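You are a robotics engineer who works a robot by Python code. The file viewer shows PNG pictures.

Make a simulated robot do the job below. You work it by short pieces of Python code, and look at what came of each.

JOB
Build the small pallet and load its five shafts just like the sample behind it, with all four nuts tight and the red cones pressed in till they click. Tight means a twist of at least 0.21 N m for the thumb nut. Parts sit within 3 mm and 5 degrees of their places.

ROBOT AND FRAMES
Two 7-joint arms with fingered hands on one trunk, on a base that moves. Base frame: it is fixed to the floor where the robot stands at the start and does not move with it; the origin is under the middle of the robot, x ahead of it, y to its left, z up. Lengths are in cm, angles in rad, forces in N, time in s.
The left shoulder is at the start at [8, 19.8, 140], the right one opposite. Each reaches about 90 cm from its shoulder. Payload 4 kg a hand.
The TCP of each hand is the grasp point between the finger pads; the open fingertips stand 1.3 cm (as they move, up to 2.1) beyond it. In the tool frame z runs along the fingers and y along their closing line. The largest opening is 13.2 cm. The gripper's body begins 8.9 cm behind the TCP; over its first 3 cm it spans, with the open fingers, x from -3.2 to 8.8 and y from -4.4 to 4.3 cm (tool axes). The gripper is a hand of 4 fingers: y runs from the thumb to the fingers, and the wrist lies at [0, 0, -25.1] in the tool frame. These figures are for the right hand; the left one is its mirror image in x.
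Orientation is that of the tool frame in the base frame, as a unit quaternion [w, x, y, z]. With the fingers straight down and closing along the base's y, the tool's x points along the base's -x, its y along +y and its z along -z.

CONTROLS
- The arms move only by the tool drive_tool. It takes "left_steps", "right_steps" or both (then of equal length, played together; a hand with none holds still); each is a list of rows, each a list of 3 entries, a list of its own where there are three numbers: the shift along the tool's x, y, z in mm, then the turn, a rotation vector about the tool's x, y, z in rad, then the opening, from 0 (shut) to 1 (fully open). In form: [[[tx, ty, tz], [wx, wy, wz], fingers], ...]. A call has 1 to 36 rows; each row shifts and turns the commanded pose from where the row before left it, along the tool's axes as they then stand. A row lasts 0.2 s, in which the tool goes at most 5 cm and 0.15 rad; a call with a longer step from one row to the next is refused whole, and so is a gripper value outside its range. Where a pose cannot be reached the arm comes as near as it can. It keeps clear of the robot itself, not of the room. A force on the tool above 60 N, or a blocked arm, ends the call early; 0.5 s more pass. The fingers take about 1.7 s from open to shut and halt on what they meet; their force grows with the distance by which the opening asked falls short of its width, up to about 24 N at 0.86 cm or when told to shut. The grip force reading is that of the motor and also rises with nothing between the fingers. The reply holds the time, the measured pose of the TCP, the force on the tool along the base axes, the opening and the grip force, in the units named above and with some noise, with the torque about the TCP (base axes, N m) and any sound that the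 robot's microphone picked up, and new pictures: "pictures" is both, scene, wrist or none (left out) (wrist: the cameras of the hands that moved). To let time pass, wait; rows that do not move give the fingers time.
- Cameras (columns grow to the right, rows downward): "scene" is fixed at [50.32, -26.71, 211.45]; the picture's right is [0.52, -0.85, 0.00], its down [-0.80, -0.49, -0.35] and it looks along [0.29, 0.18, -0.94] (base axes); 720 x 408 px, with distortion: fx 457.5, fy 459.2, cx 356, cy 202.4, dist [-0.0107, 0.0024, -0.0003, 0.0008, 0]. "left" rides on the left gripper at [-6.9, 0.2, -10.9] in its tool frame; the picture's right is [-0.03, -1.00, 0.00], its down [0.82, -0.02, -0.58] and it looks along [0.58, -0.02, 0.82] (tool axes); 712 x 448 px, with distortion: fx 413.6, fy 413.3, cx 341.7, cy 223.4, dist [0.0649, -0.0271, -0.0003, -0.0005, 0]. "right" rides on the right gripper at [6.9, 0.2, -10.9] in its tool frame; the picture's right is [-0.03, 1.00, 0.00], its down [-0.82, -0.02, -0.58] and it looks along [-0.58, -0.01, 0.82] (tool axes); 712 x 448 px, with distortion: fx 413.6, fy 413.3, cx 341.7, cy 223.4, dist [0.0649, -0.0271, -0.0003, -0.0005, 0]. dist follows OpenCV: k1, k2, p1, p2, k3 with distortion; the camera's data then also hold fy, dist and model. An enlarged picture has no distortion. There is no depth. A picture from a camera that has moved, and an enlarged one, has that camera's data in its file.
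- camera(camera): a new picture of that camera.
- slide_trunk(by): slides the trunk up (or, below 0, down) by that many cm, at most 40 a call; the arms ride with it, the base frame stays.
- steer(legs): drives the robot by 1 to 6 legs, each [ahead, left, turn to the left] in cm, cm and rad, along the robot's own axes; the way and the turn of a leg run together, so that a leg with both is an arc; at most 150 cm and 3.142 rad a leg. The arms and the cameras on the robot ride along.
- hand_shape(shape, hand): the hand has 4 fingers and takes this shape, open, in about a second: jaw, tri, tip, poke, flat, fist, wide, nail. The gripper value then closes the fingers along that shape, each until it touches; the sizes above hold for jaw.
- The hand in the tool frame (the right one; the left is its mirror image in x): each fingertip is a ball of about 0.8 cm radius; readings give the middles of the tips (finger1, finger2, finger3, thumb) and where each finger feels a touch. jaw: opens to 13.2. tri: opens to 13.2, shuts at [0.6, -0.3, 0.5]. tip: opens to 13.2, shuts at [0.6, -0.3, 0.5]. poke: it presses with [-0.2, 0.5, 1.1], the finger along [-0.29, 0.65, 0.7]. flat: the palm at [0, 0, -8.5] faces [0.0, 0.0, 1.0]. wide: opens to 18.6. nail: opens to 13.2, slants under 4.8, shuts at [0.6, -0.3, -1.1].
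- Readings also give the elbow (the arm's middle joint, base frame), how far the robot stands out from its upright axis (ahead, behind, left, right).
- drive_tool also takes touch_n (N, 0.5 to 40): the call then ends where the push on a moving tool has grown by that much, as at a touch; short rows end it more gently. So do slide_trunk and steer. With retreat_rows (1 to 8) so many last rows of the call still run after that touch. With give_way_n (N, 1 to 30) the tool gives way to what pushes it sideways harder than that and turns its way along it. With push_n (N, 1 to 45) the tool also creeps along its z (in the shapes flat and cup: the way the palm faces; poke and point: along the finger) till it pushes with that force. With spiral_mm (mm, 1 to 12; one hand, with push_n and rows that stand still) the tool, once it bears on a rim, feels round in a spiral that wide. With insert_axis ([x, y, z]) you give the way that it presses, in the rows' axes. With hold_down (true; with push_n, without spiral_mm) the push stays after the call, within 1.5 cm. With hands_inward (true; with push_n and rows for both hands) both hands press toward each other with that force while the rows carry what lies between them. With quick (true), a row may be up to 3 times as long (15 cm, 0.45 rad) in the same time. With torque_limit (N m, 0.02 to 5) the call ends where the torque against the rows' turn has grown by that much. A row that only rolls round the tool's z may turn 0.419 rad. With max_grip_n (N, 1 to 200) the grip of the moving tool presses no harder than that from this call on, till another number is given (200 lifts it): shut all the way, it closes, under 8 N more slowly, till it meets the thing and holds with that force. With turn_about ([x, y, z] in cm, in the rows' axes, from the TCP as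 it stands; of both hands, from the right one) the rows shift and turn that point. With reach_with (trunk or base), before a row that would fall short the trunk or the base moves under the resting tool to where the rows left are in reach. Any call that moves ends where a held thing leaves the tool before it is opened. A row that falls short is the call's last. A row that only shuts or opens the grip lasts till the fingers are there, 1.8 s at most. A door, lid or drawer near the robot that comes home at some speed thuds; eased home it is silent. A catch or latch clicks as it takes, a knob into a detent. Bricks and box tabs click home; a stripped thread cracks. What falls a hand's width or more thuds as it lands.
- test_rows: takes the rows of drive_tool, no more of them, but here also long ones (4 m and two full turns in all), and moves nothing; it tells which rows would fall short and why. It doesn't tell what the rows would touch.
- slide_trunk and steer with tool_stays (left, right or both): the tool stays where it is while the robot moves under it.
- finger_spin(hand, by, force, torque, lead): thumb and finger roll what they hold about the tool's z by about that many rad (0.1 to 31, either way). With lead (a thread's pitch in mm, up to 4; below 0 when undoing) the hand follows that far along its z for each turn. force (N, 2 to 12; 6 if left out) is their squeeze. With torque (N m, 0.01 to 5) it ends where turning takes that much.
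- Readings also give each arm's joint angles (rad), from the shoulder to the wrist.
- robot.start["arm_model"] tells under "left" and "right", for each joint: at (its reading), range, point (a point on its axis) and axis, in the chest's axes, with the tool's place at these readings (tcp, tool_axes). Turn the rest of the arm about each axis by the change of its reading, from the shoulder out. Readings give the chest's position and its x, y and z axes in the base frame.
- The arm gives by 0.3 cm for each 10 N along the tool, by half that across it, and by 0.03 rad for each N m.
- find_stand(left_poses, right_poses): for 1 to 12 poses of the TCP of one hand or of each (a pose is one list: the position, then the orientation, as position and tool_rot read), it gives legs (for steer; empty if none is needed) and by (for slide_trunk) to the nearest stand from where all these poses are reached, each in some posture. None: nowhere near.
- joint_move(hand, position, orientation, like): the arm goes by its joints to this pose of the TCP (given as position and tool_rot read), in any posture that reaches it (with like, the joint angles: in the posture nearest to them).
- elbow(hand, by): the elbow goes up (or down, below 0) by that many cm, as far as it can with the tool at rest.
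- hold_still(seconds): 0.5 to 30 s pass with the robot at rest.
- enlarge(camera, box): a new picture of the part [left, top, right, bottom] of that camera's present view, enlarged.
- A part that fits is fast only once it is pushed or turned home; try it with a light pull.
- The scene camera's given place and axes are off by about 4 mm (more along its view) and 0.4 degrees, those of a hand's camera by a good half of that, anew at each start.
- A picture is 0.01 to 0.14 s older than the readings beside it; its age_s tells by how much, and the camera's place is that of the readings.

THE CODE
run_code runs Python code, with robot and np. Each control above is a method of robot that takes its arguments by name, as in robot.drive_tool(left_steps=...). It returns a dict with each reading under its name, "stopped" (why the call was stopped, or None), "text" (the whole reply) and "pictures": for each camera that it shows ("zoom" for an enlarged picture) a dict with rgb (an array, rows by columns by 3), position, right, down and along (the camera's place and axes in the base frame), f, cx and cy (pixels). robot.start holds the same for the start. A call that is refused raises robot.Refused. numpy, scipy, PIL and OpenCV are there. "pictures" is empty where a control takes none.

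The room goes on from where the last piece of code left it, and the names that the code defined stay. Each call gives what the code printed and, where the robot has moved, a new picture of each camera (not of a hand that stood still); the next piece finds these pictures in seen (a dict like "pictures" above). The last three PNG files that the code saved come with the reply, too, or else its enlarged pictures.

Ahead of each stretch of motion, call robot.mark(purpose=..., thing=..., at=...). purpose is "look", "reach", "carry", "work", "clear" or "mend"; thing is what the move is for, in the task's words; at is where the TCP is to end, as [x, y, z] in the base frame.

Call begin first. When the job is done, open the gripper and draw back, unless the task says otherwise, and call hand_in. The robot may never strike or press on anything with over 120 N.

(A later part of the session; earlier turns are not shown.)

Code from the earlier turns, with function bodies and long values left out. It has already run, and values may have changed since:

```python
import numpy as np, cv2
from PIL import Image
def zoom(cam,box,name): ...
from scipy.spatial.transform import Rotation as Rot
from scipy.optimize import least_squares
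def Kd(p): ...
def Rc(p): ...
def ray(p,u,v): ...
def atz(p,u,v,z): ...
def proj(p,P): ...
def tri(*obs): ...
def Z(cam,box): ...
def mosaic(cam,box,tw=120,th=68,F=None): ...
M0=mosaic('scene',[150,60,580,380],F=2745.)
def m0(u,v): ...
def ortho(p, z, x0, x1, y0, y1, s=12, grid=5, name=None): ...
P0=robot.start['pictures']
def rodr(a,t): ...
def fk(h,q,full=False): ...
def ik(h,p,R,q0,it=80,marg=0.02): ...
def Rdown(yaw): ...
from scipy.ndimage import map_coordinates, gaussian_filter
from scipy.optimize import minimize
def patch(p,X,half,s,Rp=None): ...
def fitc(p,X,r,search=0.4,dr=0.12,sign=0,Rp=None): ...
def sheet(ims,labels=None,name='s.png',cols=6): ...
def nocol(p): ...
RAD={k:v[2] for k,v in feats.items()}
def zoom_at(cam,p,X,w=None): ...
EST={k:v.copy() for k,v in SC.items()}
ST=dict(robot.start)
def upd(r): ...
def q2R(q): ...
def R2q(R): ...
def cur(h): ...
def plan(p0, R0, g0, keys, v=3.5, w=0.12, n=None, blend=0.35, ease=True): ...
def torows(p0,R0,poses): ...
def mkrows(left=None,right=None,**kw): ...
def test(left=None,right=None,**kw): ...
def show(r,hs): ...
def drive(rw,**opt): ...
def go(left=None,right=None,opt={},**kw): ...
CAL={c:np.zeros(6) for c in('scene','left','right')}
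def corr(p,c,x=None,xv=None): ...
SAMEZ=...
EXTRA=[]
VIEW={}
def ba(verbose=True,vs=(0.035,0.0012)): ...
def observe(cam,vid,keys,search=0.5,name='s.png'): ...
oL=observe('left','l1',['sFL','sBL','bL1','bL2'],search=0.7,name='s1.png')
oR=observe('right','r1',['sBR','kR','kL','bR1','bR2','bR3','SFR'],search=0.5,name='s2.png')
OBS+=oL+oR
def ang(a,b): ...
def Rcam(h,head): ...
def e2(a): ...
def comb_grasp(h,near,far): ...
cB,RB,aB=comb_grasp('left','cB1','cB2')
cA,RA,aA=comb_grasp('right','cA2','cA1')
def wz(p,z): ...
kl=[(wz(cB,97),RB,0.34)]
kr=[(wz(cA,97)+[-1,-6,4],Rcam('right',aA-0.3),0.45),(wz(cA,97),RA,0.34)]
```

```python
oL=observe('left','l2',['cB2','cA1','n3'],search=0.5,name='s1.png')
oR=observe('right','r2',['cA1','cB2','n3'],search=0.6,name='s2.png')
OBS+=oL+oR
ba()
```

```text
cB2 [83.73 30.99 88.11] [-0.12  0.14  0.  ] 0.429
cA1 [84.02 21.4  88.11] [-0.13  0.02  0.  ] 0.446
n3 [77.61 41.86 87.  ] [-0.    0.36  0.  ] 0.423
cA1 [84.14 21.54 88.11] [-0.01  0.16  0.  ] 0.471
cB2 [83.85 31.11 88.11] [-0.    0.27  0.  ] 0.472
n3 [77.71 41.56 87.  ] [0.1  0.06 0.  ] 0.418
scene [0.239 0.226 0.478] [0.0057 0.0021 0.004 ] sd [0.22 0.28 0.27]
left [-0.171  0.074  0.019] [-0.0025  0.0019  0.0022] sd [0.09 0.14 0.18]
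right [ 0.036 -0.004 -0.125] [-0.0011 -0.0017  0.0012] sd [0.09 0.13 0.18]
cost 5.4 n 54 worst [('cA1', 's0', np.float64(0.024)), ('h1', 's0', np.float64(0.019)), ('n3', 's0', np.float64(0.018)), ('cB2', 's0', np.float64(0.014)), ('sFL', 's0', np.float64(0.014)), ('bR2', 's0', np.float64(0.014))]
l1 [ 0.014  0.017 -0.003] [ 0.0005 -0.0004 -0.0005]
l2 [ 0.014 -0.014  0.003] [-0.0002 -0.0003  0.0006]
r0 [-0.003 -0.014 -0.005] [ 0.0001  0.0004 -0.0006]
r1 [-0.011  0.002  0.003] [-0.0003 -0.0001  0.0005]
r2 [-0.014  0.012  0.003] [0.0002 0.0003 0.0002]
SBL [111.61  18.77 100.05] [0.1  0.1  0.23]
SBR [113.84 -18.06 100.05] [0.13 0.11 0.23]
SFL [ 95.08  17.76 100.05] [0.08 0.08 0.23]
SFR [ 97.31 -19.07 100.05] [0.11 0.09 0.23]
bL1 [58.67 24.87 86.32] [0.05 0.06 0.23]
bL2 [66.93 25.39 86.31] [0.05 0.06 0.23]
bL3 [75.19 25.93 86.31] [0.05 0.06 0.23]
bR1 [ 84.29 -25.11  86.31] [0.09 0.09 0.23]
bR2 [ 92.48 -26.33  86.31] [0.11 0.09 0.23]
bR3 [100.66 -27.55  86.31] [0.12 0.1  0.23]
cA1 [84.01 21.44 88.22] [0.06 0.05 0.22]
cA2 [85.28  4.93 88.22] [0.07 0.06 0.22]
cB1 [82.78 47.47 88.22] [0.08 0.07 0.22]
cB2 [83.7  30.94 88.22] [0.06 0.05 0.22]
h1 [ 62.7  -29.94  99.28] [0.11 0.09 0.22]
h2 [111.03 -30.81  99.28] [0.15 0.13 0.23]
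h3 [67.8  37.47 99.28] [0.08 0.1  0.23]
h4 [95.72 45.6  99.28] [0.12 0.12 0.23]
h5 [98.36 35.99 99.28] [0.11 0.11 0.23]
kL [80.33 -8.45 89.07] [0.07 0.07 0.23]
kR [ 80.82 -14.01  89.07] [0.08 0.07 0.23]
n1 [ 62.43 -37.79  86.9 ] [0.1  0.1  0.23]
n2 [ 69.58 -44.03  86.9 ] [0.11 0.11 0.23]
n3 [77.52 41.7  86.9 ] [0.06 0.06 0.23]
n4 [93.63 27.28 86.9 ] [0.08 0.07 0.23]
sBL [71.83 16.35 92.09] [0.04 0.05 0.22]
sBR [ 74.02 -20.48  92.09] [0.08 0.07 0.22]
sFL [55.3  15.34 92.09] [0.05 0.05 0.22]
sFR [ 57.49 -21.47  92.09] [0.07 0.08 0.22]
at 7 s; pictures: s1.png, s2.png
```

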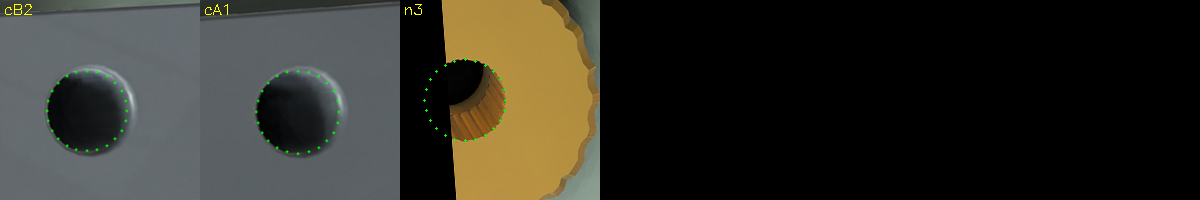

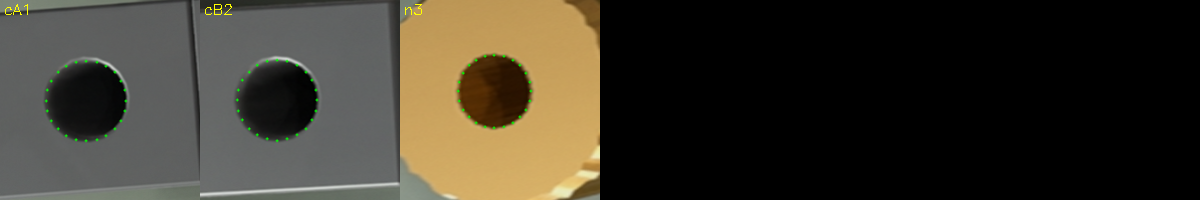

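```python
def fitsphere(p,X,r,dirn,search=0.35):
    # silhouette arc on the side 'dirn' (world direction of the finger)
    X=np.array(X,float); v=X-p['position']; v/=np.linalg.norm(v)
    a=dirn-v*(dirn@v); a/=np.linalg.norm(a); b=np.cross(v,a); Rp=np.stack([a,b,v],1)
    half=1.4; s=100/half; im=patch(p,X,half,s,Rp); f=np.sqrt(im.astype(float)+4); c0=(im.shape[0]-1)/2
    gy=np.stack([gaussian_filter(f[...,k],1.3,order=(1,0)) for k in range(3)],-1); gx=np.stack([gaussian_filter(f[...,k],1.3,order=(0,1)) for k in range(3)],-1)
    th=np.linspace(-1.45,1.45,50); sn=-np.cos(th); cs=np.sin(th)
    def score(v):
        rr=v[0]+v[2]*sn; cc=v[1]+v[2]*cs
        g=np.stack([map_coordinates(gy[...,k],[rr,cc],order=1)*sn+map_coordinates(gx[...,k],[rr,cc],order=1)*cs for k in range(3)],-1)
        return np.mean(np.sqrt(np.linalg.norm(g,axis=1)+1e-3))
    off=np.arange(-search*s,search*s+1,3.)
    v0=max(([c0+i,c0+j,r*s] for i in off for j in off),key=score); v0=np.array(v0)
    v=minimize(lambda v:-score(v),v0,method='Nelder-Mead',options=dict(initial_simplex=np.vstack([v0,v0+np.eye(3)]))).x
    ov=im.copy()
    for a_,b_ in zip(sn[::3],cs[::3]): cv2.circle(ov,(int(round(v[1]+v[2]*b_)),int(round(v[0]+v[2]*a_))),1,(0,255,0),-1)
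    return X+Rp@np.array([-(v[0]-c0)/s,-(v[1]-c0)/s,0]),v[2]/s,cv2.resize(ov,(200,200))
ims=[];TIPS=[]
for h in ('left','right'):
    p0,R0=cur(h); p=robot.camera(camera=h)['pictures'][h]
    for t in ST[h+'_fingertips']:
        X=p0+R0@np.array(t); z=zoom_at(h,corr(p,h),X,w=130); zc=corr(z,h)
        Xc,rr,ov=fitsphere(zc,X,0.8,R0@np.array([0,-np.sign(t[1])*0.6,0.8])); ims.append(ov); print(h,t,(R0.T@(Xc-X)).round(3),round(rr,3))
        TIPS.append((h,X,nocol(z),*proj(zc,Xc)[0]))
for h in ('left','right'):
    p0,R0=np.array(robot.start[h+'_position']),q2R(robot.start[h+'_tool_rot']); p=P0[h]; zc=corr(p,h)
    for t in robot.start[h+'_fingertips']:
        X=p0+R0@np.array(t)
        Xc,rr,ov=fitsphere(zc,X,0.8,R0@np.array([0,-np.sign(t[1])*0.2,0.98])); ims.append(ov); print(h,t,(R0.T@(Xc-X)).round(3),round(rr,3))
        TIPS.append((h,X,nocol(p),*proj(zc,Xc)[0]))
sheet(ims,cols=8)
```

```text
left [-1.9, 2.97, 0.54] [ 0.081  0.225 -0.085] 0.77
left [1.81, 3.01, 0.45] [ 0.012  0.208 -0.056] 0.789
left [1.88, -3.05, 0.46] [0.043 0.197 0.029] 0.835
left [-1.82, -3.09, 0.46] [0.032 0.243 0.063] 0.789
right [1.77, 3.01, 0.46] [ 0.042  0.148 -0.015] 0.8
right [-1.8, 2.96, 0.46] [-0.085  0.199 -0.11 ] 0.811
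right [-1.73, -2.93, 0.45] [-0.147 -0.059 -0.127] 0.819
right [1.79, -2.95, 0.48] [ 0.024 -0.011  0.007] 0.776
left [-1.84, 7.4, 0.5] [ 0.119  0.13  -0.132] 0.832
left [1.8, 7.33, 0.54] [ 0.183  0.192 -0.255] 0.855
left [1.83, -7.4, 0.52] [ 0.135 -0.141 -0.196] 0.839
left [-1.77, -7.4, 0.49] [ 0.002 -0.119 -0.08 ] 0.795
right [1.78, 7.42, 0.53] [-0.003  0.063 -0.04 ] 0.788
right [-1.8, 7.43, 0.53] [-0.13   0.069 -0.14 ] 0.842
right [-1.8, -7.36, 0.51] [-0.083 -0.097 -0.126] 0.824
right [1.82, -7.44, 0.52] [-0.001 -0.022 -0.015] 0.77
at 7 s; pictures: s.png
```

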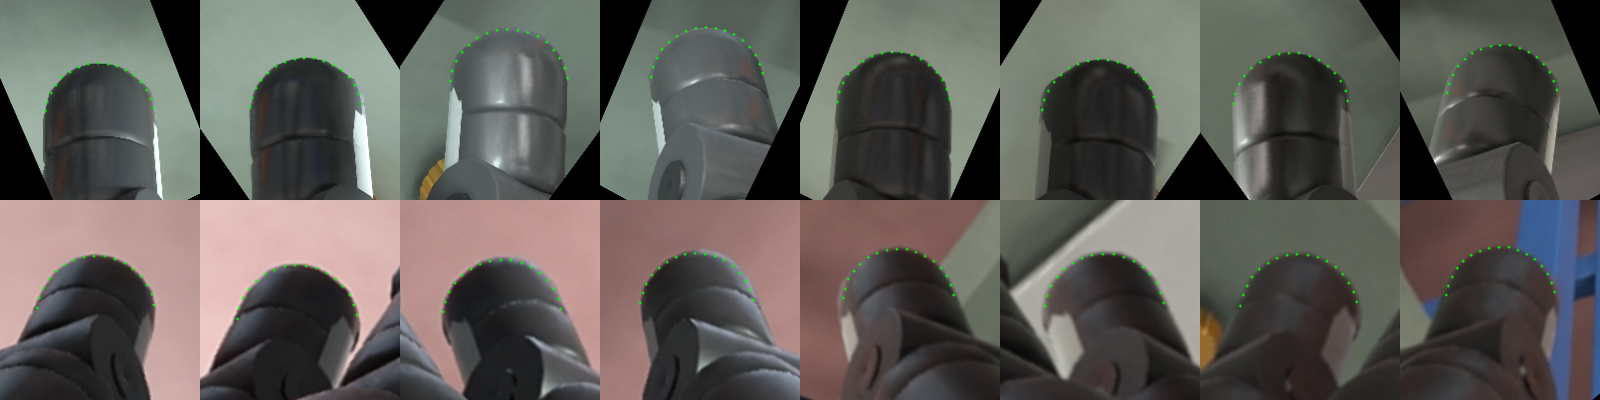

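```python
cB,RB,aB=comb_grasp('left','cB1','cB2'); cA,RA,aA=comb_grasp('right','cA2','cA1')
robot.mark(purpose="reach",thing="the two black combs",at=[float(x) for x in wz(cB,87)])
r=go([(wz(cB,87.0),RB,0.29)],[(wz(cA,87.0),RA,0.29)],v=2.5)
print(cB,cA)
```

```text
stopped: None | t 9.3
  left [82.94 38.26 86.6 ] yaw -1.5142 z [ 1.0e-04 -2.8e-03 -1.0e+00] F [0.4, 0.4, -0.3] T [0.01, 0.02, 0.0] gap 3.79 grip 0.0 q [0.393, 0.044, 0.463, 1.229, 2.395, 2.152, -1.08]
  right [84.39 14.16 87.22] yaw -1.4873 z [-2.0e-04  5.7e-03 -1.0e+00] F [0.1, 0.7, 0.4] T [0.0, 0.01, -0.01] gap 3.93 grip 0.1 q [-0.656, 0.356, 0.557, 0.627, 2.555, 1.861, -0.017]
  > left joints allow a turn about the tool's z of: [1.92, -4.014]
  > right joints allow a turn about the tool's z of: [2.967, -2.967]
[83.28967048 38.3051488  88.21835515] [84.57363943 14.08193072 88.22136824]
at 9 s; pictures: scene, right, left
```

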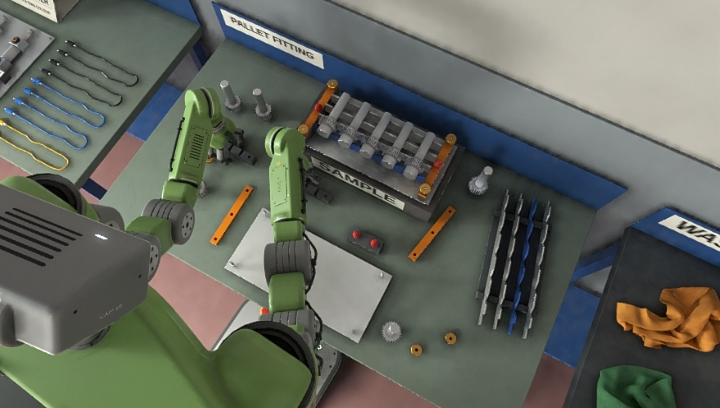

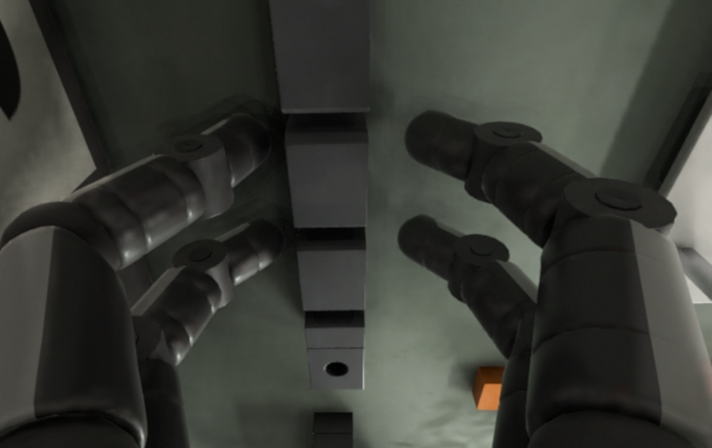

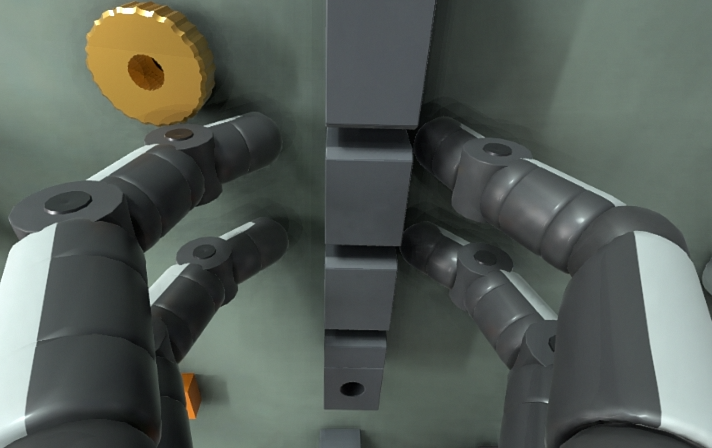

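```python
print(r['text'])
oL=observe('left','l3',['cB2','n3'],search=0.3,name='s1.png')
oR=observe('right','r3',['cA1'],search=0.3,name='s2.png')
rr=robot.camera(camera='left'); print(rr['text'], rr.keys())
```

```text
clock: 9.3
left_position: [82.94, 38.26, 86.6]
left_tool_rot: [0.001, 0.727, -0.687, 0.001]
left_ft_force: [0.4, 0.4, -0.3]
left_torque: [0.01, 0.02, 0.0]
left_finger_gap: 3.79
left_grip_force: 0.0
left_shape: jaw
left_fingertips: [[-1.78, 2.68, 0.54], [1.76, 2.68, 0.51], [1.71, -2.68, 0.43], [-1.7, -2.73, 0.47]]
left_joint angles: [0.393, 0.044, 0.463, 1.229, 2.395, 2.152, -1.08]
left_elbow: [54.36, 25.99, 110.72]
right_position: [84.39, 14.16, 87.22]
right_tool_rot: [-0.002, 0.736, -0.677, -0.002]
right_ft_force: [0.1, 0.7, 0.4]
right_torque: [0.0, 0.01, -0.01]
right_finger_gap: 3.93
right_grip_force: 0.1
right_shape: jaw
right_fingertips: [[1.8, 2.67, 0.41], [-1.82, 2.67, 0.42], [-1.82, -2.67, 0.54], [1.81, -2.8, 0.49]]
right_joint angles: [-0.656, 0.356, 0.557, 0.627, 2.555, 1.861, -0.017]
right_elbow: [60.08, -4.31, 116.94]
left joints allow a turn about the tool's z of: [1.92, -4.014]
right joints allow a turn about the tool's z of: [2.967, -2.967]
trunk travel left (down, up): [-81.0, 3.0]
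robot x, y, heading: [34.99, 1.9, 0.001]
stands out: [56.0, 27.5, 45.7, 29.1]
chest position: [35.46, 2.35, 140.18]
chest axes: [[1.0, -0.001, -0.0024], [0.001, 1.0, -0.0014], [0.0024, 0.0014, 1.0]]
cB2 [83.7  31.05 88.22] [0.   0.11 0.  ] 0.438
n3 [77.6  41.72 86.9 ] [0.08 0.03 0.  ] 0.424
cA1 [84.06 21.41 88.22] [ 0.05 -0.03  0.  ] 0.453
taken dict_keys(['stopped', 'text', 'taken', 'pictures'])
at 9 s; pictures: s1.png, s2.png
```

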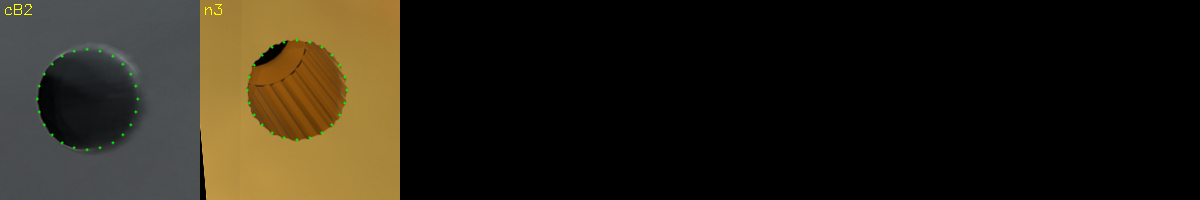

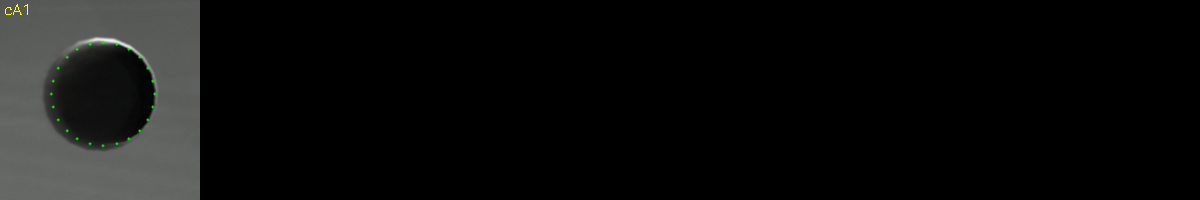

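```python
OBS+=oL+oR
ba(False)
cB,RB,aB=comb_grasp('left','cB1','cB2'); cA,RA,aA=comb_grasp('right','cA2','cA1')
print(cB,cA)
rw=mkrows([(wz(cB,86.9),RB,0.25)],[(wz(cA,87.0),RA,0.25)])
for k in rw: rw[k]+=[[[0,0,0],[0,0,0],0.0]]
r=drive(rw); print(r['text'])
```

```text
scene [0.241 0.239 0.478] [0.0056 0.0019 0.0041] sd [0.21 0.28 0.27]
left [-0.173  0.079 -0.021] [-0.0038  0.0011  0.0017] sd [0.08 0.13 0.18]
right [ 0.035 -0.014 -0.086] [-0.0012 -0.0016  0.0013] sd [0.07 0.13 0.18]
cost 7.3 n 57 worst [('cA1', 's0', np.float64(0.024)), ('h1', 's0', np.float64(0.022)), ('n3', 's0', np.float64(0.021)), ('sFL', 's0', np.float64(0.02)), ('n1', 'r0', np.float64(0.017)), ('n1', 's0', np.float64(0.016))]
[83.31556772 38.3146337  88.16956151] [84.60156872 14.08181783 88.17422623]
stopped: None | t 10.8
  left [83.28 38.28 86.8 ] yaw -1.5143 z [-0.0058  0.0055 -1.    ] F [0.0, -0.7, 0.1] T [0.09, 0.0, -0.01] gap 1.79 grip 24.5 q [0.386, 0.058, 0.463, 1.215, 2.384, 2.157, -1.079]
  right [84.72 14.12 87.02] yaw -1.4986 z [ 0.0029 -0.0027 -1.    ] F [0.6, -0.4, -0.9] T [-0.04, -0.02, 0.03] gap 1.81 grip 24.4 q [-0.656, 0.375, 0.539, 0.614, 2.552, 1.847, -0.002]
  > left_touch: [[-1.82, 1.13, 0.48], [1.75, 1.13, 0.49], [1.83, -1.11, 0.5], [-1.77, -1.15, 0.49]]
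  > right_touch: [[1.84, 1.13, 0.54], [-1.74, 1.22, 0.59], [-1.8, -0.96, 0.54], [1.84, -1.1, 0.55]]
  > left joints allow a turn about the tool's z of: [1.92, -4.014]
  > right joints allow a turn about the tool's z of: [2.967, -2.967]
clock: 10.8
left_position: [83.28, 38.28, 86.8]
left_tool_rot: [0.0, 0.727, -0.687, -0.004]
left_ft_force: [0.0, -0.7, 0.1]
left_torque: [0.09, 0.0, -0.01]
left_finger_gap: 1.79
left_grip_force: 24.5
left_shape: jaw
left_fingertips: [[-1.77, 1.59, 0.48], [1.79, 1.63, 0.44], [1.78, -1.59, 0.55], [-1.84, -1.68, 0.52]]
left_touch: [[-1.82, 1.13, 0.48], [1.75, 1.13, 0.49], [1.83, -1.11, 0.5], [-1.77, -1.15, 0.49]]
left_joint angles: [0.386, 0.058, 0.463, 1.215, 2.384, 2.157, -1.079]
left_elbow: [54.88, 26.46, 110.68]
right_position: [84.72, 14.12, 87.02]
right_tool_rot: [0.0, 0.732, -0.681, 0.002]
right_ft_force: [0.6, -0.4, -0.9]
right_torque: [-0.04, -0.02, 0.03]
right_finger_gap: 1.81
right_grip_force: 24.4
right_shape: jaw
right_fingertips: [[1.83, 1.66, 0.45], [-1.82, 1.73, 0.52], [-1.77, -1.48, 0.55], [1.84, -1.48, 0.53]]
right_touch: [[1.84, 1.13, 0.54], [-1.74, 1.22, 0.59], [-1.8, -0.96, 0.54], [1.84, -1.1, 0.55]]
right_joint angles: [-0.656, 0.375, 0.539, 0.614, 2.552, 1.847, -0.002]
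right_elbow: [60.11, -4.51, 117.0]
left joints allow a turn about the tool's z of: [1.92, -4.014]
right joints allow a turn about the tool's z of: [2.967, -2.967]
trunk travel left (down, up): [-81.0, 3.0]
robot x, y, heading: [34.99, 1.9, 0.001]
stands out: [55.6, 27.5, 45.7, 29.1]
chest position: [35.5, 2.34, 140.17]
chest axes: [[1.0, -0.0011, -0.0027], [0.0011, 1.0, -0.0013], [0.0027, 0.0013, 1.0]]
at 11 s; pictures: scene, right, left
```

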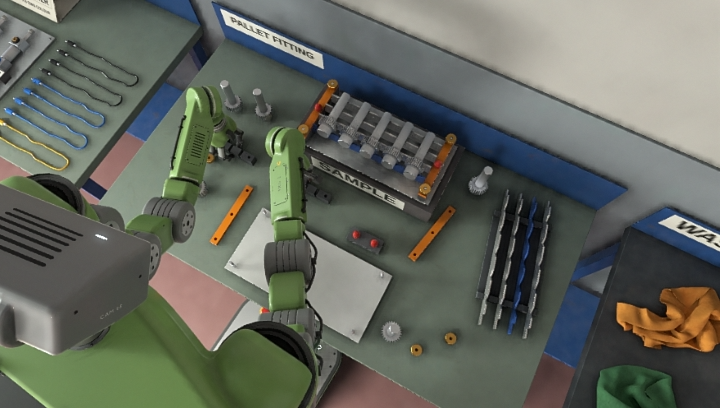

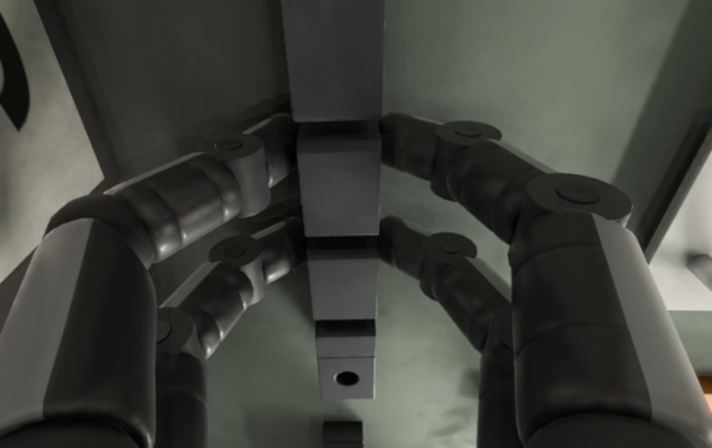

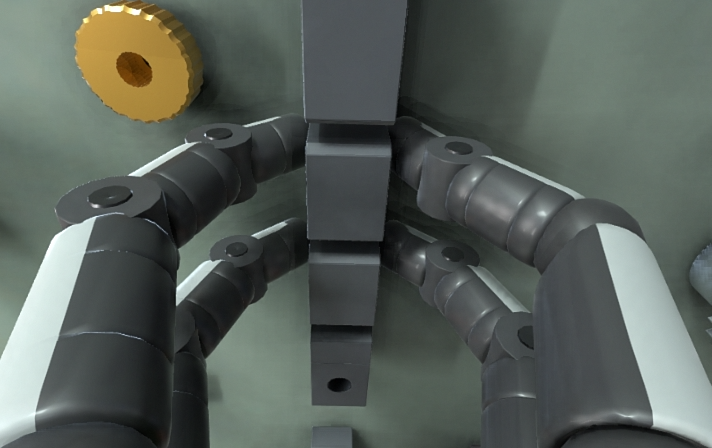

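```python
def rect(p,O,R,a0,a1,b0,b1,s=60,c=0.0):
    # columns: local x from a0..a1 ; rows: local y from b1..b0
    A=a0+np.arange(int((a1-a0)*s))/s; B=b1-np.arange(int((b1-b0)*s))/s
    BB,AA=np.meshgrid(B,A,indexing='ij')
    uv=proj(p,np.array(O)+np.stack([AA.ravel(),BB.ravel(),np.full(AA.size,c)],1)@R.T).astype(np.float32).reshape(len(B),len(A),2)
    return cv2.remap(p['rgb'],uv[...,0],uv[...,1],cv2.INTER_CUBIC)
def ticks(im,a0,a1,b0,b1,s,step=1):
    im=im.copy()
    for a in np.arange(np.ceil(a0/step)*step,a1,step):
        c=int(round((a-a0)*s)); im[:8,c:c+1]=(255,255,0); im[::10,c:c+1]=(255,255,0); cv2.putText(im,f'{a:g}',(c+2,18),0,0.4,(255,255,0),1)
    for b in np.arange(np.ceil(b0/step)*step,b1,step):
        c=int(round((b1-b)*s)); im[c:c+1,::10]=(255,255,0); cv2.putText(im,f'{b:g}',(2,c-2),0,0.4,(255,255,0),1)
    return im
def Rz(a): return Rot.from_rotvec([0,0,a]).as_matrix()
def gam(im,g=0.6): return (255*(im/255.)**g).astype(np.uint8)
M0c=corr(M0,'scene')
ims=[]
HM={}
for h,near,far in (('left','cB1','cB2'),('right','cA2','cA1')):
    O=(EST[near]+EST[far])/2; R=Rz(ang(EST[far],EST[near]))
    HM[h]=corr(mosaic(h,[230,0,466,448],tw=236,th=149),h)
    for p in (M0c,HM[h]): ims.append(ticks(gam(rect(p,O,R,-11,11,-1.8,1.8,70)),-11,11,-1.8,1.8,70))
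Image.fromarray(np.vstack(ims)).save('s.png')
```

```text
at 11 s; pictures: s.png
```

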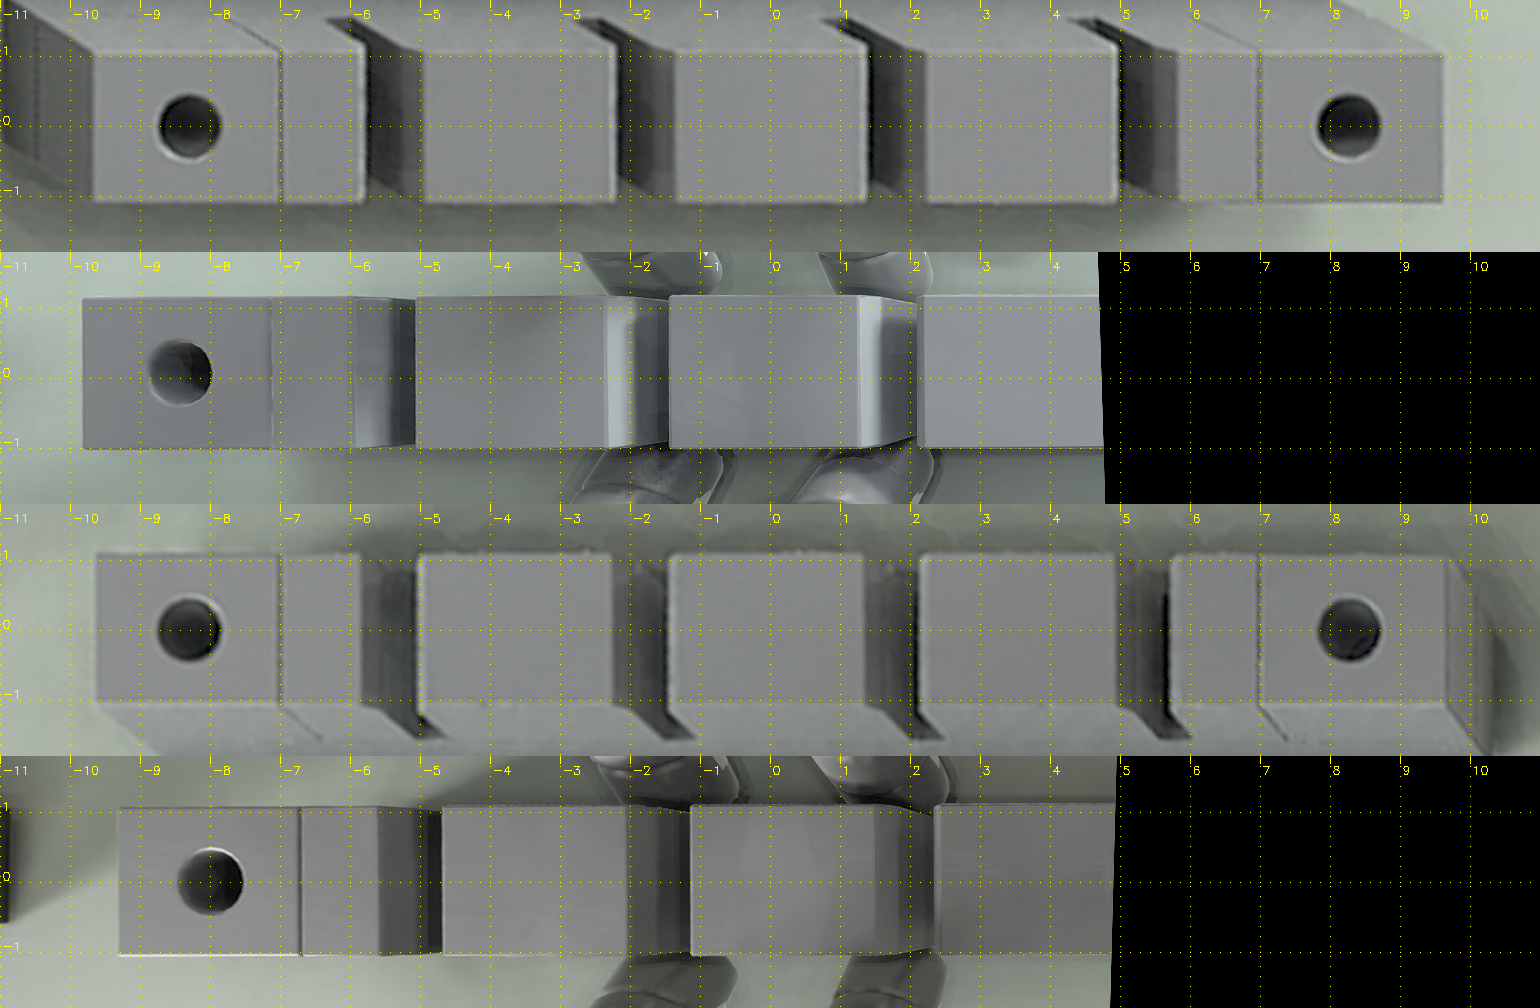

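```python
aP=(ang(EST['sFL'],EST['sBL'])+ang(EST['sFR'],EST['sBR']))/2; print(aP)
ex,ey=e2(aP),e2(aP+np.pi/2)
mL=(EST['sFL']+EST['sBL'])/2; mR=(EST['sFR']+EST['sBR'])/2
pl,_=cur('left');pr,_=cur('right')
kl=[(wz(pl,94),None,0),([80,25,97],Rcam('left',1.1),0),(wz(mL+5.5*ex+3.5*ey,96.5),Rcam('left',aP),0)]
kr=[(wz(pr,94),None,0),([77,-2,97],Rcam('right',-0.9),0),(wz(mR+5.5*ex+3.5*ey,96.5),Rcam('right',aP),0)]
test(kl,kr,v=3)
```

```text
0.06049153920577507
19 rows: every row is in reach
left fingertips at the last pose, as now bent (base frame): [[70.5, 21.5, 96.2], [67.0, 21.3, 96.2], [67.1, 18.1, 96.2], [70.7, 18.3, 96.3]]
right fingertips at the last pose, as now bent (base frame): [[72.9, -18.7, 95.9], [69.3, -19.0, 95.9], [69.1, -15.8, 96.0], [72.7, -15.6, 95.9]]
at 11 s; pictures: scene
```

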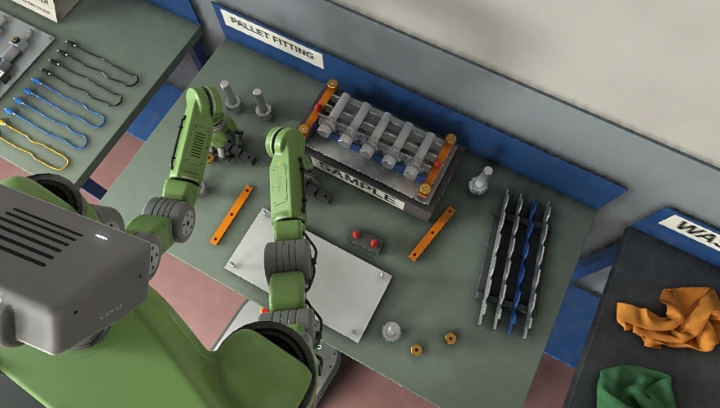

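```python
robot.mark(purpose="carry",thing="the two combs, onto the studs of the base plate",at=[float(x) for x in wz(mL,87.5)])
r=go(kl,kr,v=3)
```

```text
stopped: None | t 15.8
  left [68.91 19.72 96.63] yaw -3.0776 z [-2.e-03 -1.e-04 -1.e+00] F [0.4, 0.4, -3.5] T [0.0, 0.01, -0.01] gap 1.79 grip 24.5 q [-0.084, -0.864, 1.192, 1.616, 2.131, 2.534, -2.435]
  right [ 71.04 -17.07  96.53] yaw 0.0580 z [-0.0061  0.0018 -1.    ] F [0.4, -0.3, -2.5] T [-0.02, 0.01, -0.03] gap 1.75 grip 24.1 q [-0.019, -1.023, 1.555, 1.265, 2.325, 2.262, -2.429]
  > left_touch: [[-1.84, 1.11, 0.51], [1.83, 1.07, 0.47], [1.78, -1.15, 0.4], [-1.91, -0.96, 0.33]]
  > right_touch: [[1.74, 1.17, 0.46], [-1.73, 1.19, 0.5], [-1.82, -1.02, 0.4], [1.78, -1.0, 0.44]]
  > left joints allow a turn about the tool's z of: [0.698, -5.585]
  > right joints allow a turn about the tool's z of: [5.76, -0.524]
at 16 s; pictures: scene, right, left
```

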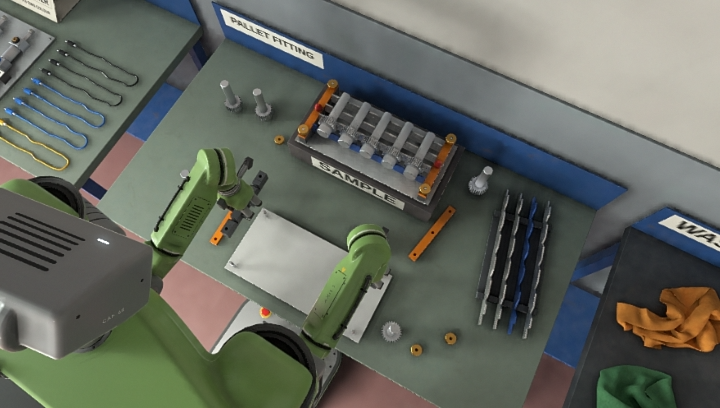

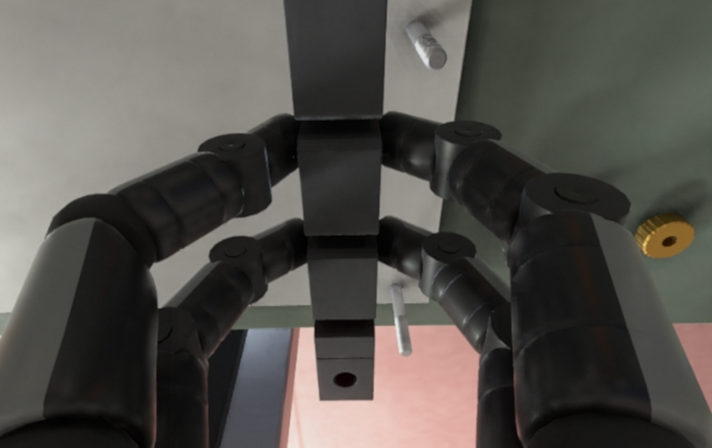

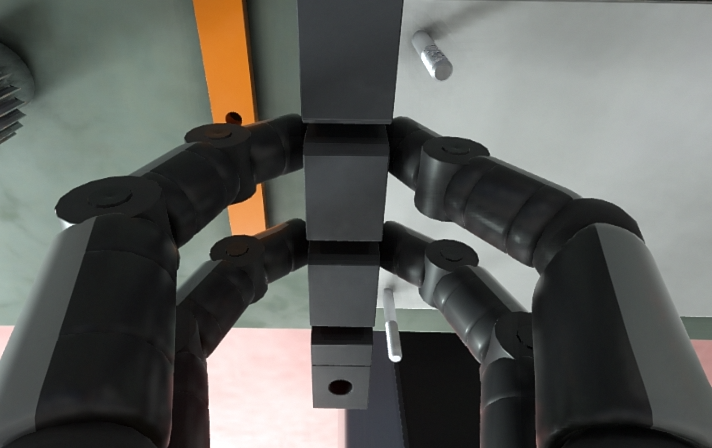

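```python
oL=observe('left','l4',['sFL','sBL','bL2'],search=0.3,name='s1.png')
oR=observe('right','r4',['sFR','sBR','n1'],search=0.3,name='s2.png')
def seg(a,b,step=0.25):
    a=np.array(a,float);b=np.array(b,float); n=max(2,int(np.linalg.norm(b-a)/step)); t=(np.arange(n)+.5)/n
    return np.c_[a+t[:,None]*(b-a),np.tile((b-a)/np.linalg.norm(b-a),(n,1))]
def circ(c,r,n=24):
    t=np.linspace(0,2*np.pi,n,endpoint=False); return np.c_[np.array(c)+r*np.c_[np.cos(t),np.sin(t),0*t],-np.sin(t),np.cos(t),0*t]
def edgefit(ps,model,O,R,prior=(1,1,1,.1,.1,.1),ranges=(0.25,0.12,0.06,0.04),thr=0.04,draw=None):
    O0=np.array(O,float);R0=R.copy(); x=np.zeros(6)
    ims=[gaussian_filter(np.sqrt(p['rgb'].astype(np.float32)+4),(1.0,1.0,0)) for p in ps]
    def tf(x): return O0+R0@x[:3],R0@Rot.from_rotvec(x[3:]).as_matrix()
    for rg in ranges:
        O,R=tf(x); P=O+model[:,:3]@R.T; T=model[:,3:]@R.T; data=[]
        for p,im in zip(ps,ims):
            uv=proj(p,P); t=proj(p,P+0.01*T)-uv; t/=np.linalg.norm(t,axis=1)[:,None]; n=np.c_[-t[:,1],t[:,0]]
            dep=(P-p['position'])@np.array(p['along']); pxcm=p['f']/dep; H,W=im.shape[:2]
            idx=[];tg=[]
            for i in range(len(P)):
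                L=int(np.ceil(rg*pxcm[i]))+2; s=np.arange(-L,L+1)
                q=uv[i]+s[:,None]*n[i]
                if q.min()<3 or q[:,0].max()>W-4 or q[:,1].max()>H-4 or dep[i]<1: continue
                v=sum(np.stack([map_coordinates(im[...,k],[q[:,1]+o*t[i,1],q[:,0]+o*t[i,0]],order=1) for k in range(3)],1) for o in(-2,0,2))/3
                if v.min()<2.05: continue
                g=np.linalg.norm(v[2:]-v[:-2],axis=1)/2; j=g[1:-1].argmax()+1
                if g[j]<thr or g[j]<g[j-1] or g[j]<g[j+1]: continue
                dj=0.5*(g[j-1]-g[j+1])/(g[j-1]-2*g[j]+g[j+1]-1e-9)
                idx.append(i); tg.append(uv[i]+(s[1:-1][j]+dj)*n[i])
            idx=np.array(idx,int); data.append((p,idx,np.array(tg).reshape(-1,2),n[idx],pxcm[idx]))
        def res(x):
            O,R=tf(x); out=[((proj(p,O+model[idx,:3]@R.T)-tg)*n).sum(1)/pc/0.02 for p,idx,tg,n,pc in data if len(idx)]
            return np.concatenate(out+[x/np.array(prior)*2])
        s=least_squares(res,x,loss='cauchy',f_scale=1.0); x=s.x
    O,R=tf(x); rs=res(x)[:-6]
    print('edgefit n',len(rs),'med',round(float(np.median(np.abs(rs))*0.02),4),'dx',x[:3].round(3),x[3:].round(4))
    if draw:
        out=[]
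        for p in ps:
            im=gam(p['rgb']).copy()
            for u,v in proj(p,O+model[:,:3]@R.T): cv2.circle(im,(int(round(u)),int(round(v))),1,(0,255,0),-1)
            uv=proj(p,O+model[:,:3]@R.T); a=np.maximum(uv.min(0)-40,0).astype(int); b=(uv.max(0)+40).astype(int); im=im[a[1]:b[1],a[0]:b[0]]
            if im.shape[0]>im.shape[1]: im=np.rot90(im)
            out.append(im)
        W=max(i.shape[1] for i in out); Image.fromarray(np.vstack([np.pad(i,((0,0),(0,W-i.shape[1]),(0,0))) for i in out])).save(draw)
    return O,R
HS=8.29
def combmodel(w=1.09):
    m=[]
    for a,b in [(-9.6,-5.9),(-4.9,-2.3),(-1.3,1.3),(2.3,4.9),(5.9,9.6)]:
        for y in(-w,w): m.append(seg([a,y,0],[b,y,0]))
    for x in(-9.68,-4.98,-1.38,2.22,5.82,9.68): m.append(seg([x,-1,0],[x,1,0],0.2))
    m+=[circ([-HS,0,0],0.45),circ([HS,0,0],0.45)]
    return np.vstack(m)
CM=combmodel()
INH={}
for h,near,far in (('left','cB1','cB2'),('right','cA2','cA1')):
    O=(EST[near]+EST[far])/2; R=Rz(ang(EST[far],EST[near])); O=O+R@[(-0.13 if h=='left' else 0.25),0.05,0]
    O,R=edgefit([HM[h]],CM,O,R,prior=(1,1,0.03,.003,.003,.1))
    C=Rc(HM[h]); INH[h]=(C@(O-HM[h]['position']),C@R)
    hm=corr(mosaic(h,[230,0,466,448],tw=236,th=149),h); C=Rc(hm); HM[h+'2']=hm
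    O,R=hm['position']+C.T@INH[h][0],C.T@INH[h][1]
    O,R=edgefit([hm],CM,O,R,prior=(.3,.3,.1,.02,.02,.05),draw=h+'.png'); INH[h]=(C@(O-hm['position']),C@R)
    p,Rt=cur(h); print(h,'in tool',(Rt.T@(O-p)).round(3),Rot.from_matrix(Rz(aP).T@R).as_rotvec().round(4))
```

```text
sFL [55.29 15.35 92.05] [-0.02  0.02  0.  ] 0.301
sBL [71.76 16.38 92.05] [-0.08  0.03  0.  ] 0.293
bL2 [66.89 25.39 86.26] [-0.07 -0.    0.  ] 0.441
sFR [ 57.75 -21.47  92.05] [0.25 0.01 0.  ] 0.293
sBR [ 74.21 -20.48  92.05] [0.17 0.01 0.  ] 0.294
n1 [ 62.65 -37.71  86.84] [0.2  0.11 0.  ] 0.425
edgefit n 144 med 0.0067 dx [0.071 0.05  0.005] [0.     0.0052 0.0026]
edgefit n 141 med 0.0042 dx [0.021 0.033 0.034] [-0.0033  0.0093  0.01  ]
left in tool [-0.836 -0.018 -1.392] [-0.0083  0.0213  0.0133]
edgefit n 152 med 0.0165 dx [-0.212 -0.006 -0.215] [0.0002 0.001  0.0021]
edgefit n 140 med 0.0032 dx [ 0.106 -0.02   0.05 ] [ 0.0008  0.0089 -0.0074]
right in tool [ 0.932  0.133 -1.217] [-0.0015  0.0171 -0.0028]
at 16 s; pictures: s2.png, left.png, right.png
```

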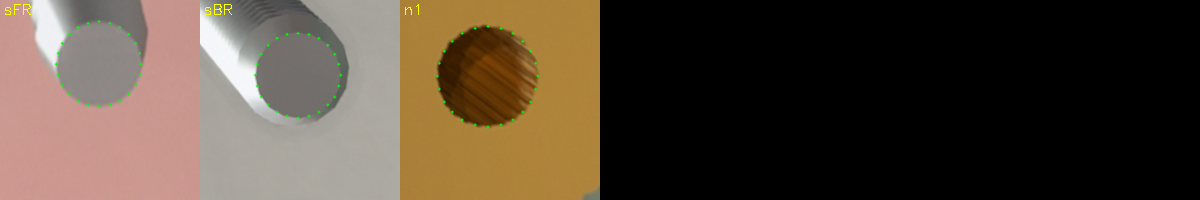

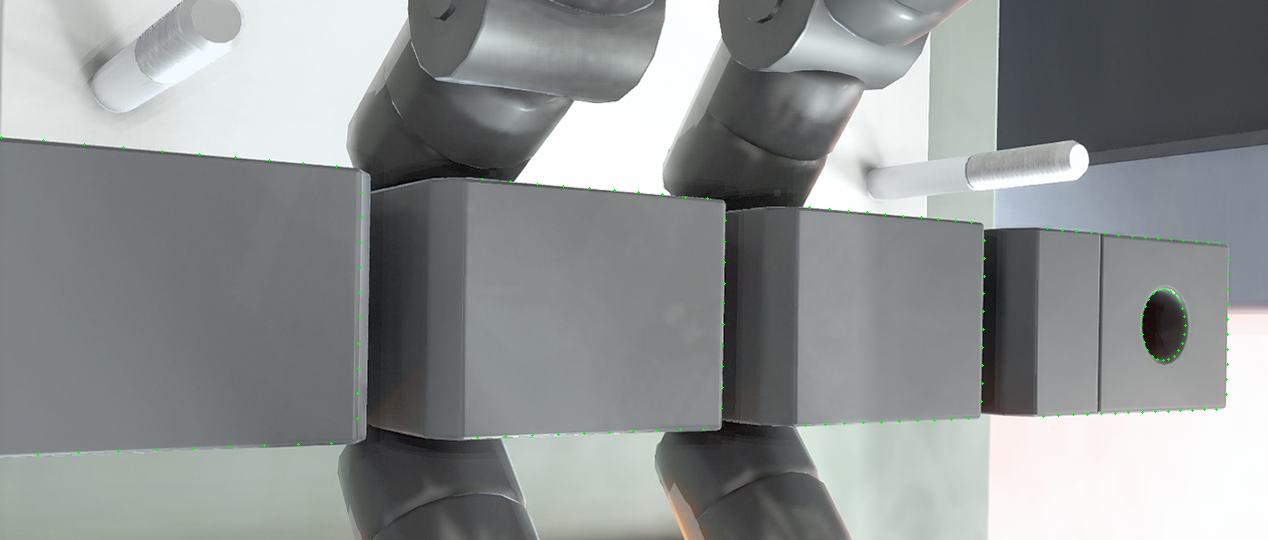

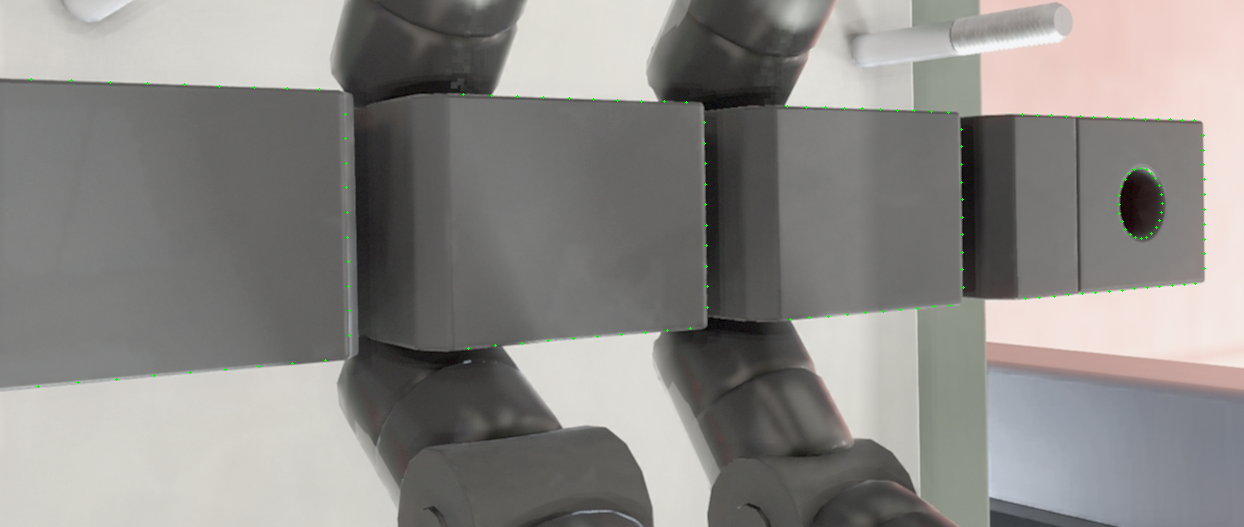

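```python
def uncorr(pc,c):
    x=CAL[c]; R=Rot.from_rotvec(x[3:]).as_matrix().T@Rc(pc); o=dict(pc); o.update(position=pc['position']-R.T@x[:3],right=R[0],down=R[1],along=R[2]); return o
RAW={k:uncorr(v,k.rstrip('2')) for k,v in HM.items()}
OBS+=oL+oR
ba()
```

```text
scene [0.347 0.274 0.507] [0.005  0.0028 0.0054] sd [0.2  0.26 0.23]
left [-0.194  0.041 -0.064] [-0.0046  0.0002  0.0024] sd [0.06 0.13 0.17]
right [-0.011  0.032 -0.037] [-0.0014 -0.0034  0.0016] sd [0.03 0.12 0.17]
cost 10.8 n 63 worst [('n3', 's0', np.float64(0.022)), ('sFL', 's0', np.float64(0.022)), ('h1', 's0', np.float64(0.021)), ('kL', 's0', np.float64(0.019)), ('cA1', 's0', np.float64(0.018)), ('bR2', 'r0', np.float64(0.017))]
l1 [-0.021  0.034 -0.023] [ 0.0006 -0.0006 -0.0004]
l2 [ 0.027 -0.028 -0.014] [-0.0003 -0.0007  0.0002]
l3 [-0.003  0.014  0.021] [-0.      0.0001  0.0003]
l4 [ 0.038 -0.003  0.018] [ 0.0001 -0.0002  0.0001]
r0 [-0.009 -0.03  -0.01 ] [-0.0001  0.0005 -0.0007]
r1 [-0.003  0.014 -0.003] [-0.0001 -0.0001  0.0008]
r2 [ 0.005  0.003 -0.004] [-0.0002 -0.0002  0.    ]
r3 [-0.02  -0.003 -0.002] [-0.0001  0.0002  0.0003]
r4 [-0.01   0.001  0.021] [-0.0003  0.0005 -0.0002]
SBL [111.67  18.85  99.98] [0.06 0.07 0.22]
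SBR [113.94 -18.    99.98] [0.07 0.06 0.22]
SFL [95.13 17.82 99.98] [0.05 0.06 0.22]
SFR [ 97.41 -19.04  99.98] [0.06 0.04 0.22]
bL1 [58.68 24.89 86.21] [0.04 0.05 0.22]
bL2 [66.96 25.42 86.21] [0.03 0.05 0.22]
bL3 [75.22 25.98 86.21] [0.04 0.05 0.22]
bR1 [ 84.4  -25.09  86.21] [0.05 0.04 0.22]
bR2 [ 92.6  -26.3   86.21] [0.06 0.05 0.22]
bR3 [100.79 -27.5   86.21] [0.06 0.05 0.22]
cA1 [84.04 21.49 88.16] [0.03 0.04 0.21]
cA2 [85.34  4.97 88.16] [0.05 0.04 0.21]
cB1 [82.78 47.53 88.16] [0.06 0.06 0.21]
cB2 [83.72 30.99 88.15] [0.03 0.04 0.21]
h1 [ 62.8  -29.96  99.19] [0.07 0.05 0.22]
h2 [111.16 -30.76  99.19] [0.1  0.08 0.22]
h3 [67.8  37.5  99.19] [0.08 0.09 0.22]
h4 [95.74 45.7  99.19] [0.09 0.1  0.22]
h5 [98.39 36.08 99.19] [0.09 0.1  0.22]
kL [80.41 -8.42 88.99] [0.04 0.04 0.22]
kR [ 80.9  -13.99  88.99] [0.04 0.03 0.22]
n1 [ 62.54 -37.81  86.8 ] [0.04 0.05 0.21]
n2 [ 69.71 -44.04  86.8 ] [0.06 0.07 0.22]
n3 [77.51 41.78 86.79] [0.04 0.04 0.21]
n4 [93.68 27.36 86.8 ] [0.06 0.06 0.22]
sBL [71.86 16.37 91.99] [0.03 0.04 0.21]
sBR [ 74.11 -20.48  92.  ] [0.03 0.03 0.21]
sFL [55.31 15.33 92.01] [0.04 0.04 0.21]
sFR [ 57.57 -21.5   91.99] [0.03 0.03 0.21]
at 16 s; pictures: none, as the robot has not moved
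```

```python
def frame2(a,b,z):
    return wz((a+b)/2,z),Rz(ang(a,b))
TG={};ONT={}
for h,ob,near,far in (('left',oL,'cB1','cB2'),('right',oR,'cA2','cA1')):
    hm=corr(RAW[h+'2'],h); C=Rc(hm)
    O,R=hm['position']+C.T@INH[h][0],C.T@INH[h][1]
    O,R=edgefit([hm],CM,O,R,prior=(.3,.3,.1,.02,.02,.05),ranges=(0.1,0.05,0.04)); INH[h]=(C@(O-hm['position']),C@R)
    p,Rt=cur(h); ONT[h]=(Rt.T@(O-p),Rt.T@R)
    s=[atz(corr(o[3],h),o[4],o[5],91.99) for o in ob[:2]]; print(h,np.round(s,3),ONT[h][0].round(3),Rot.from_matrix(Rz(aP).T@R).as_rotvec().round(4))
    s=[(s[i]+EST[ob[i][0]])/2 for i in range(2)]
    TG[h]=frame2(s[0],s[1],0)
def toolfor(h,O,R):
    Rt=R@ONT[h][1].T; return np.array(O)-Rt@ONT[h][0],Rt
tl=toolfor('left',wz(TG['left'][0],95.6),TG['left'][1]); tr=toolfor('right',wz(TG['right'][0],95.6),TG['right'][1])
print(tl[0],tr[0])
rw=mkrows([(*tl,0)],[(*tr,0)],v=2)
for k in rw: rw[k]+=[[[0,0,0],[0,0,0],0.0]]
r=drive(rw)
def objnow(h):
    p=corr(robot.camera(camera=h)['pictures'][h],h); C=Rc(p); return p['position']+C.T@INH[h][0],C.T@INH[h][1]
def holeerr(h,depth=3.0):
    O,R=objnow(h); O2,R2=TG[h]
    e=[(O+R@[s*HS,0,-depth]-(O2+R2@[s*HS,0,0])) for s in(-1,1)]; print(h,'hole err',np.round(e,3).tolist(),'rot',Rot.from_matrix(R2.T@R).as_rotvec().round(4)); return O,R
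for h in('left','right'): holeerr(h)
```

```text
edgefit n 147 med 0.0036 dx [0.006 0.001 0.007] [-0.0016 -0.0004  0.0001]
left [[55.276 15.333 91.99 ]
 [71.816 16.376 91.99 ]] [-0.905 -0.004 -1.408] [-0.0102  0.0202  0.0145]
edgefit n 141 med 0.0033 dx [-0.    -0.     0.001] [ 0.0007 -0.0001 -0.    ]
right [[ 57.632 -21.491  91.99 ]
 [ 74.134 -20.474  91.99 ]] [ 0.868  0.108 -1.203] [-0.0021  0.0168 -0.0014]
[62.68697001 15.82509366 94.17621372] [ 65.00273428 -20.92463477  94.38806995]
stopped: None | t 17.3
  left [64.21 16.74 94.73] yaw -3.0837 z [ 0.0158  0.0065 -0.9999] F [0.6, -0.3, -3.7] T [0.01, 0.05, 0.02] gap 1.79 grip 24.6 q [-0.248, -0.956, 1.031, 1.815, 2.225, 2.395, -2.176]
  right [ 66.8  -20.06  95.  ] yaw 0.0580 z [ 8.e-03  2.e-04 -1.e+00] F [0.7, -0.1, -3.9] T [-0.01, 0.04, 0.01] gap 1.75 grip 23.8 q [0.099, -1.178, 1.475, 1.447, 2.393, 2.152, -2.478]
  > left_touch: [[-1.86, 1.21, 0.53], [1.76, 1.03, 0.48], [1.79, -1.07, 0.4], [-1.75, -0.96, 0.34]]
  > right_touch: [[1.79, 1.23, 0.54], [-1.7, 1.22, 0.47], [-1.81, -0.96, 0.38], [1.81, -0.98, 0.47]]
  > right hand out of reach, approached as far as the arm can: row 4 (row 4: the arm would meet the robot's body; short by 0.5 cm and 0.0 rad)
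  > left joints allow a turn about the tool's z of: [0.873, -5.585]
  > right joints allow a turn about the tool's z of: [5.934, -0.175]
left hole err [[1.677, 0.954, 93.112], [1.674, 0.996, 93.071]] rot [-0.0048  0.0025  0.0026]
right hole err [[2.064, 0.951, 92.965], [2.066, 0.903, 92.863]] rot [-0.0038  0.0061 -0.0029]
at 17 s; pictures: scene, right, left
```

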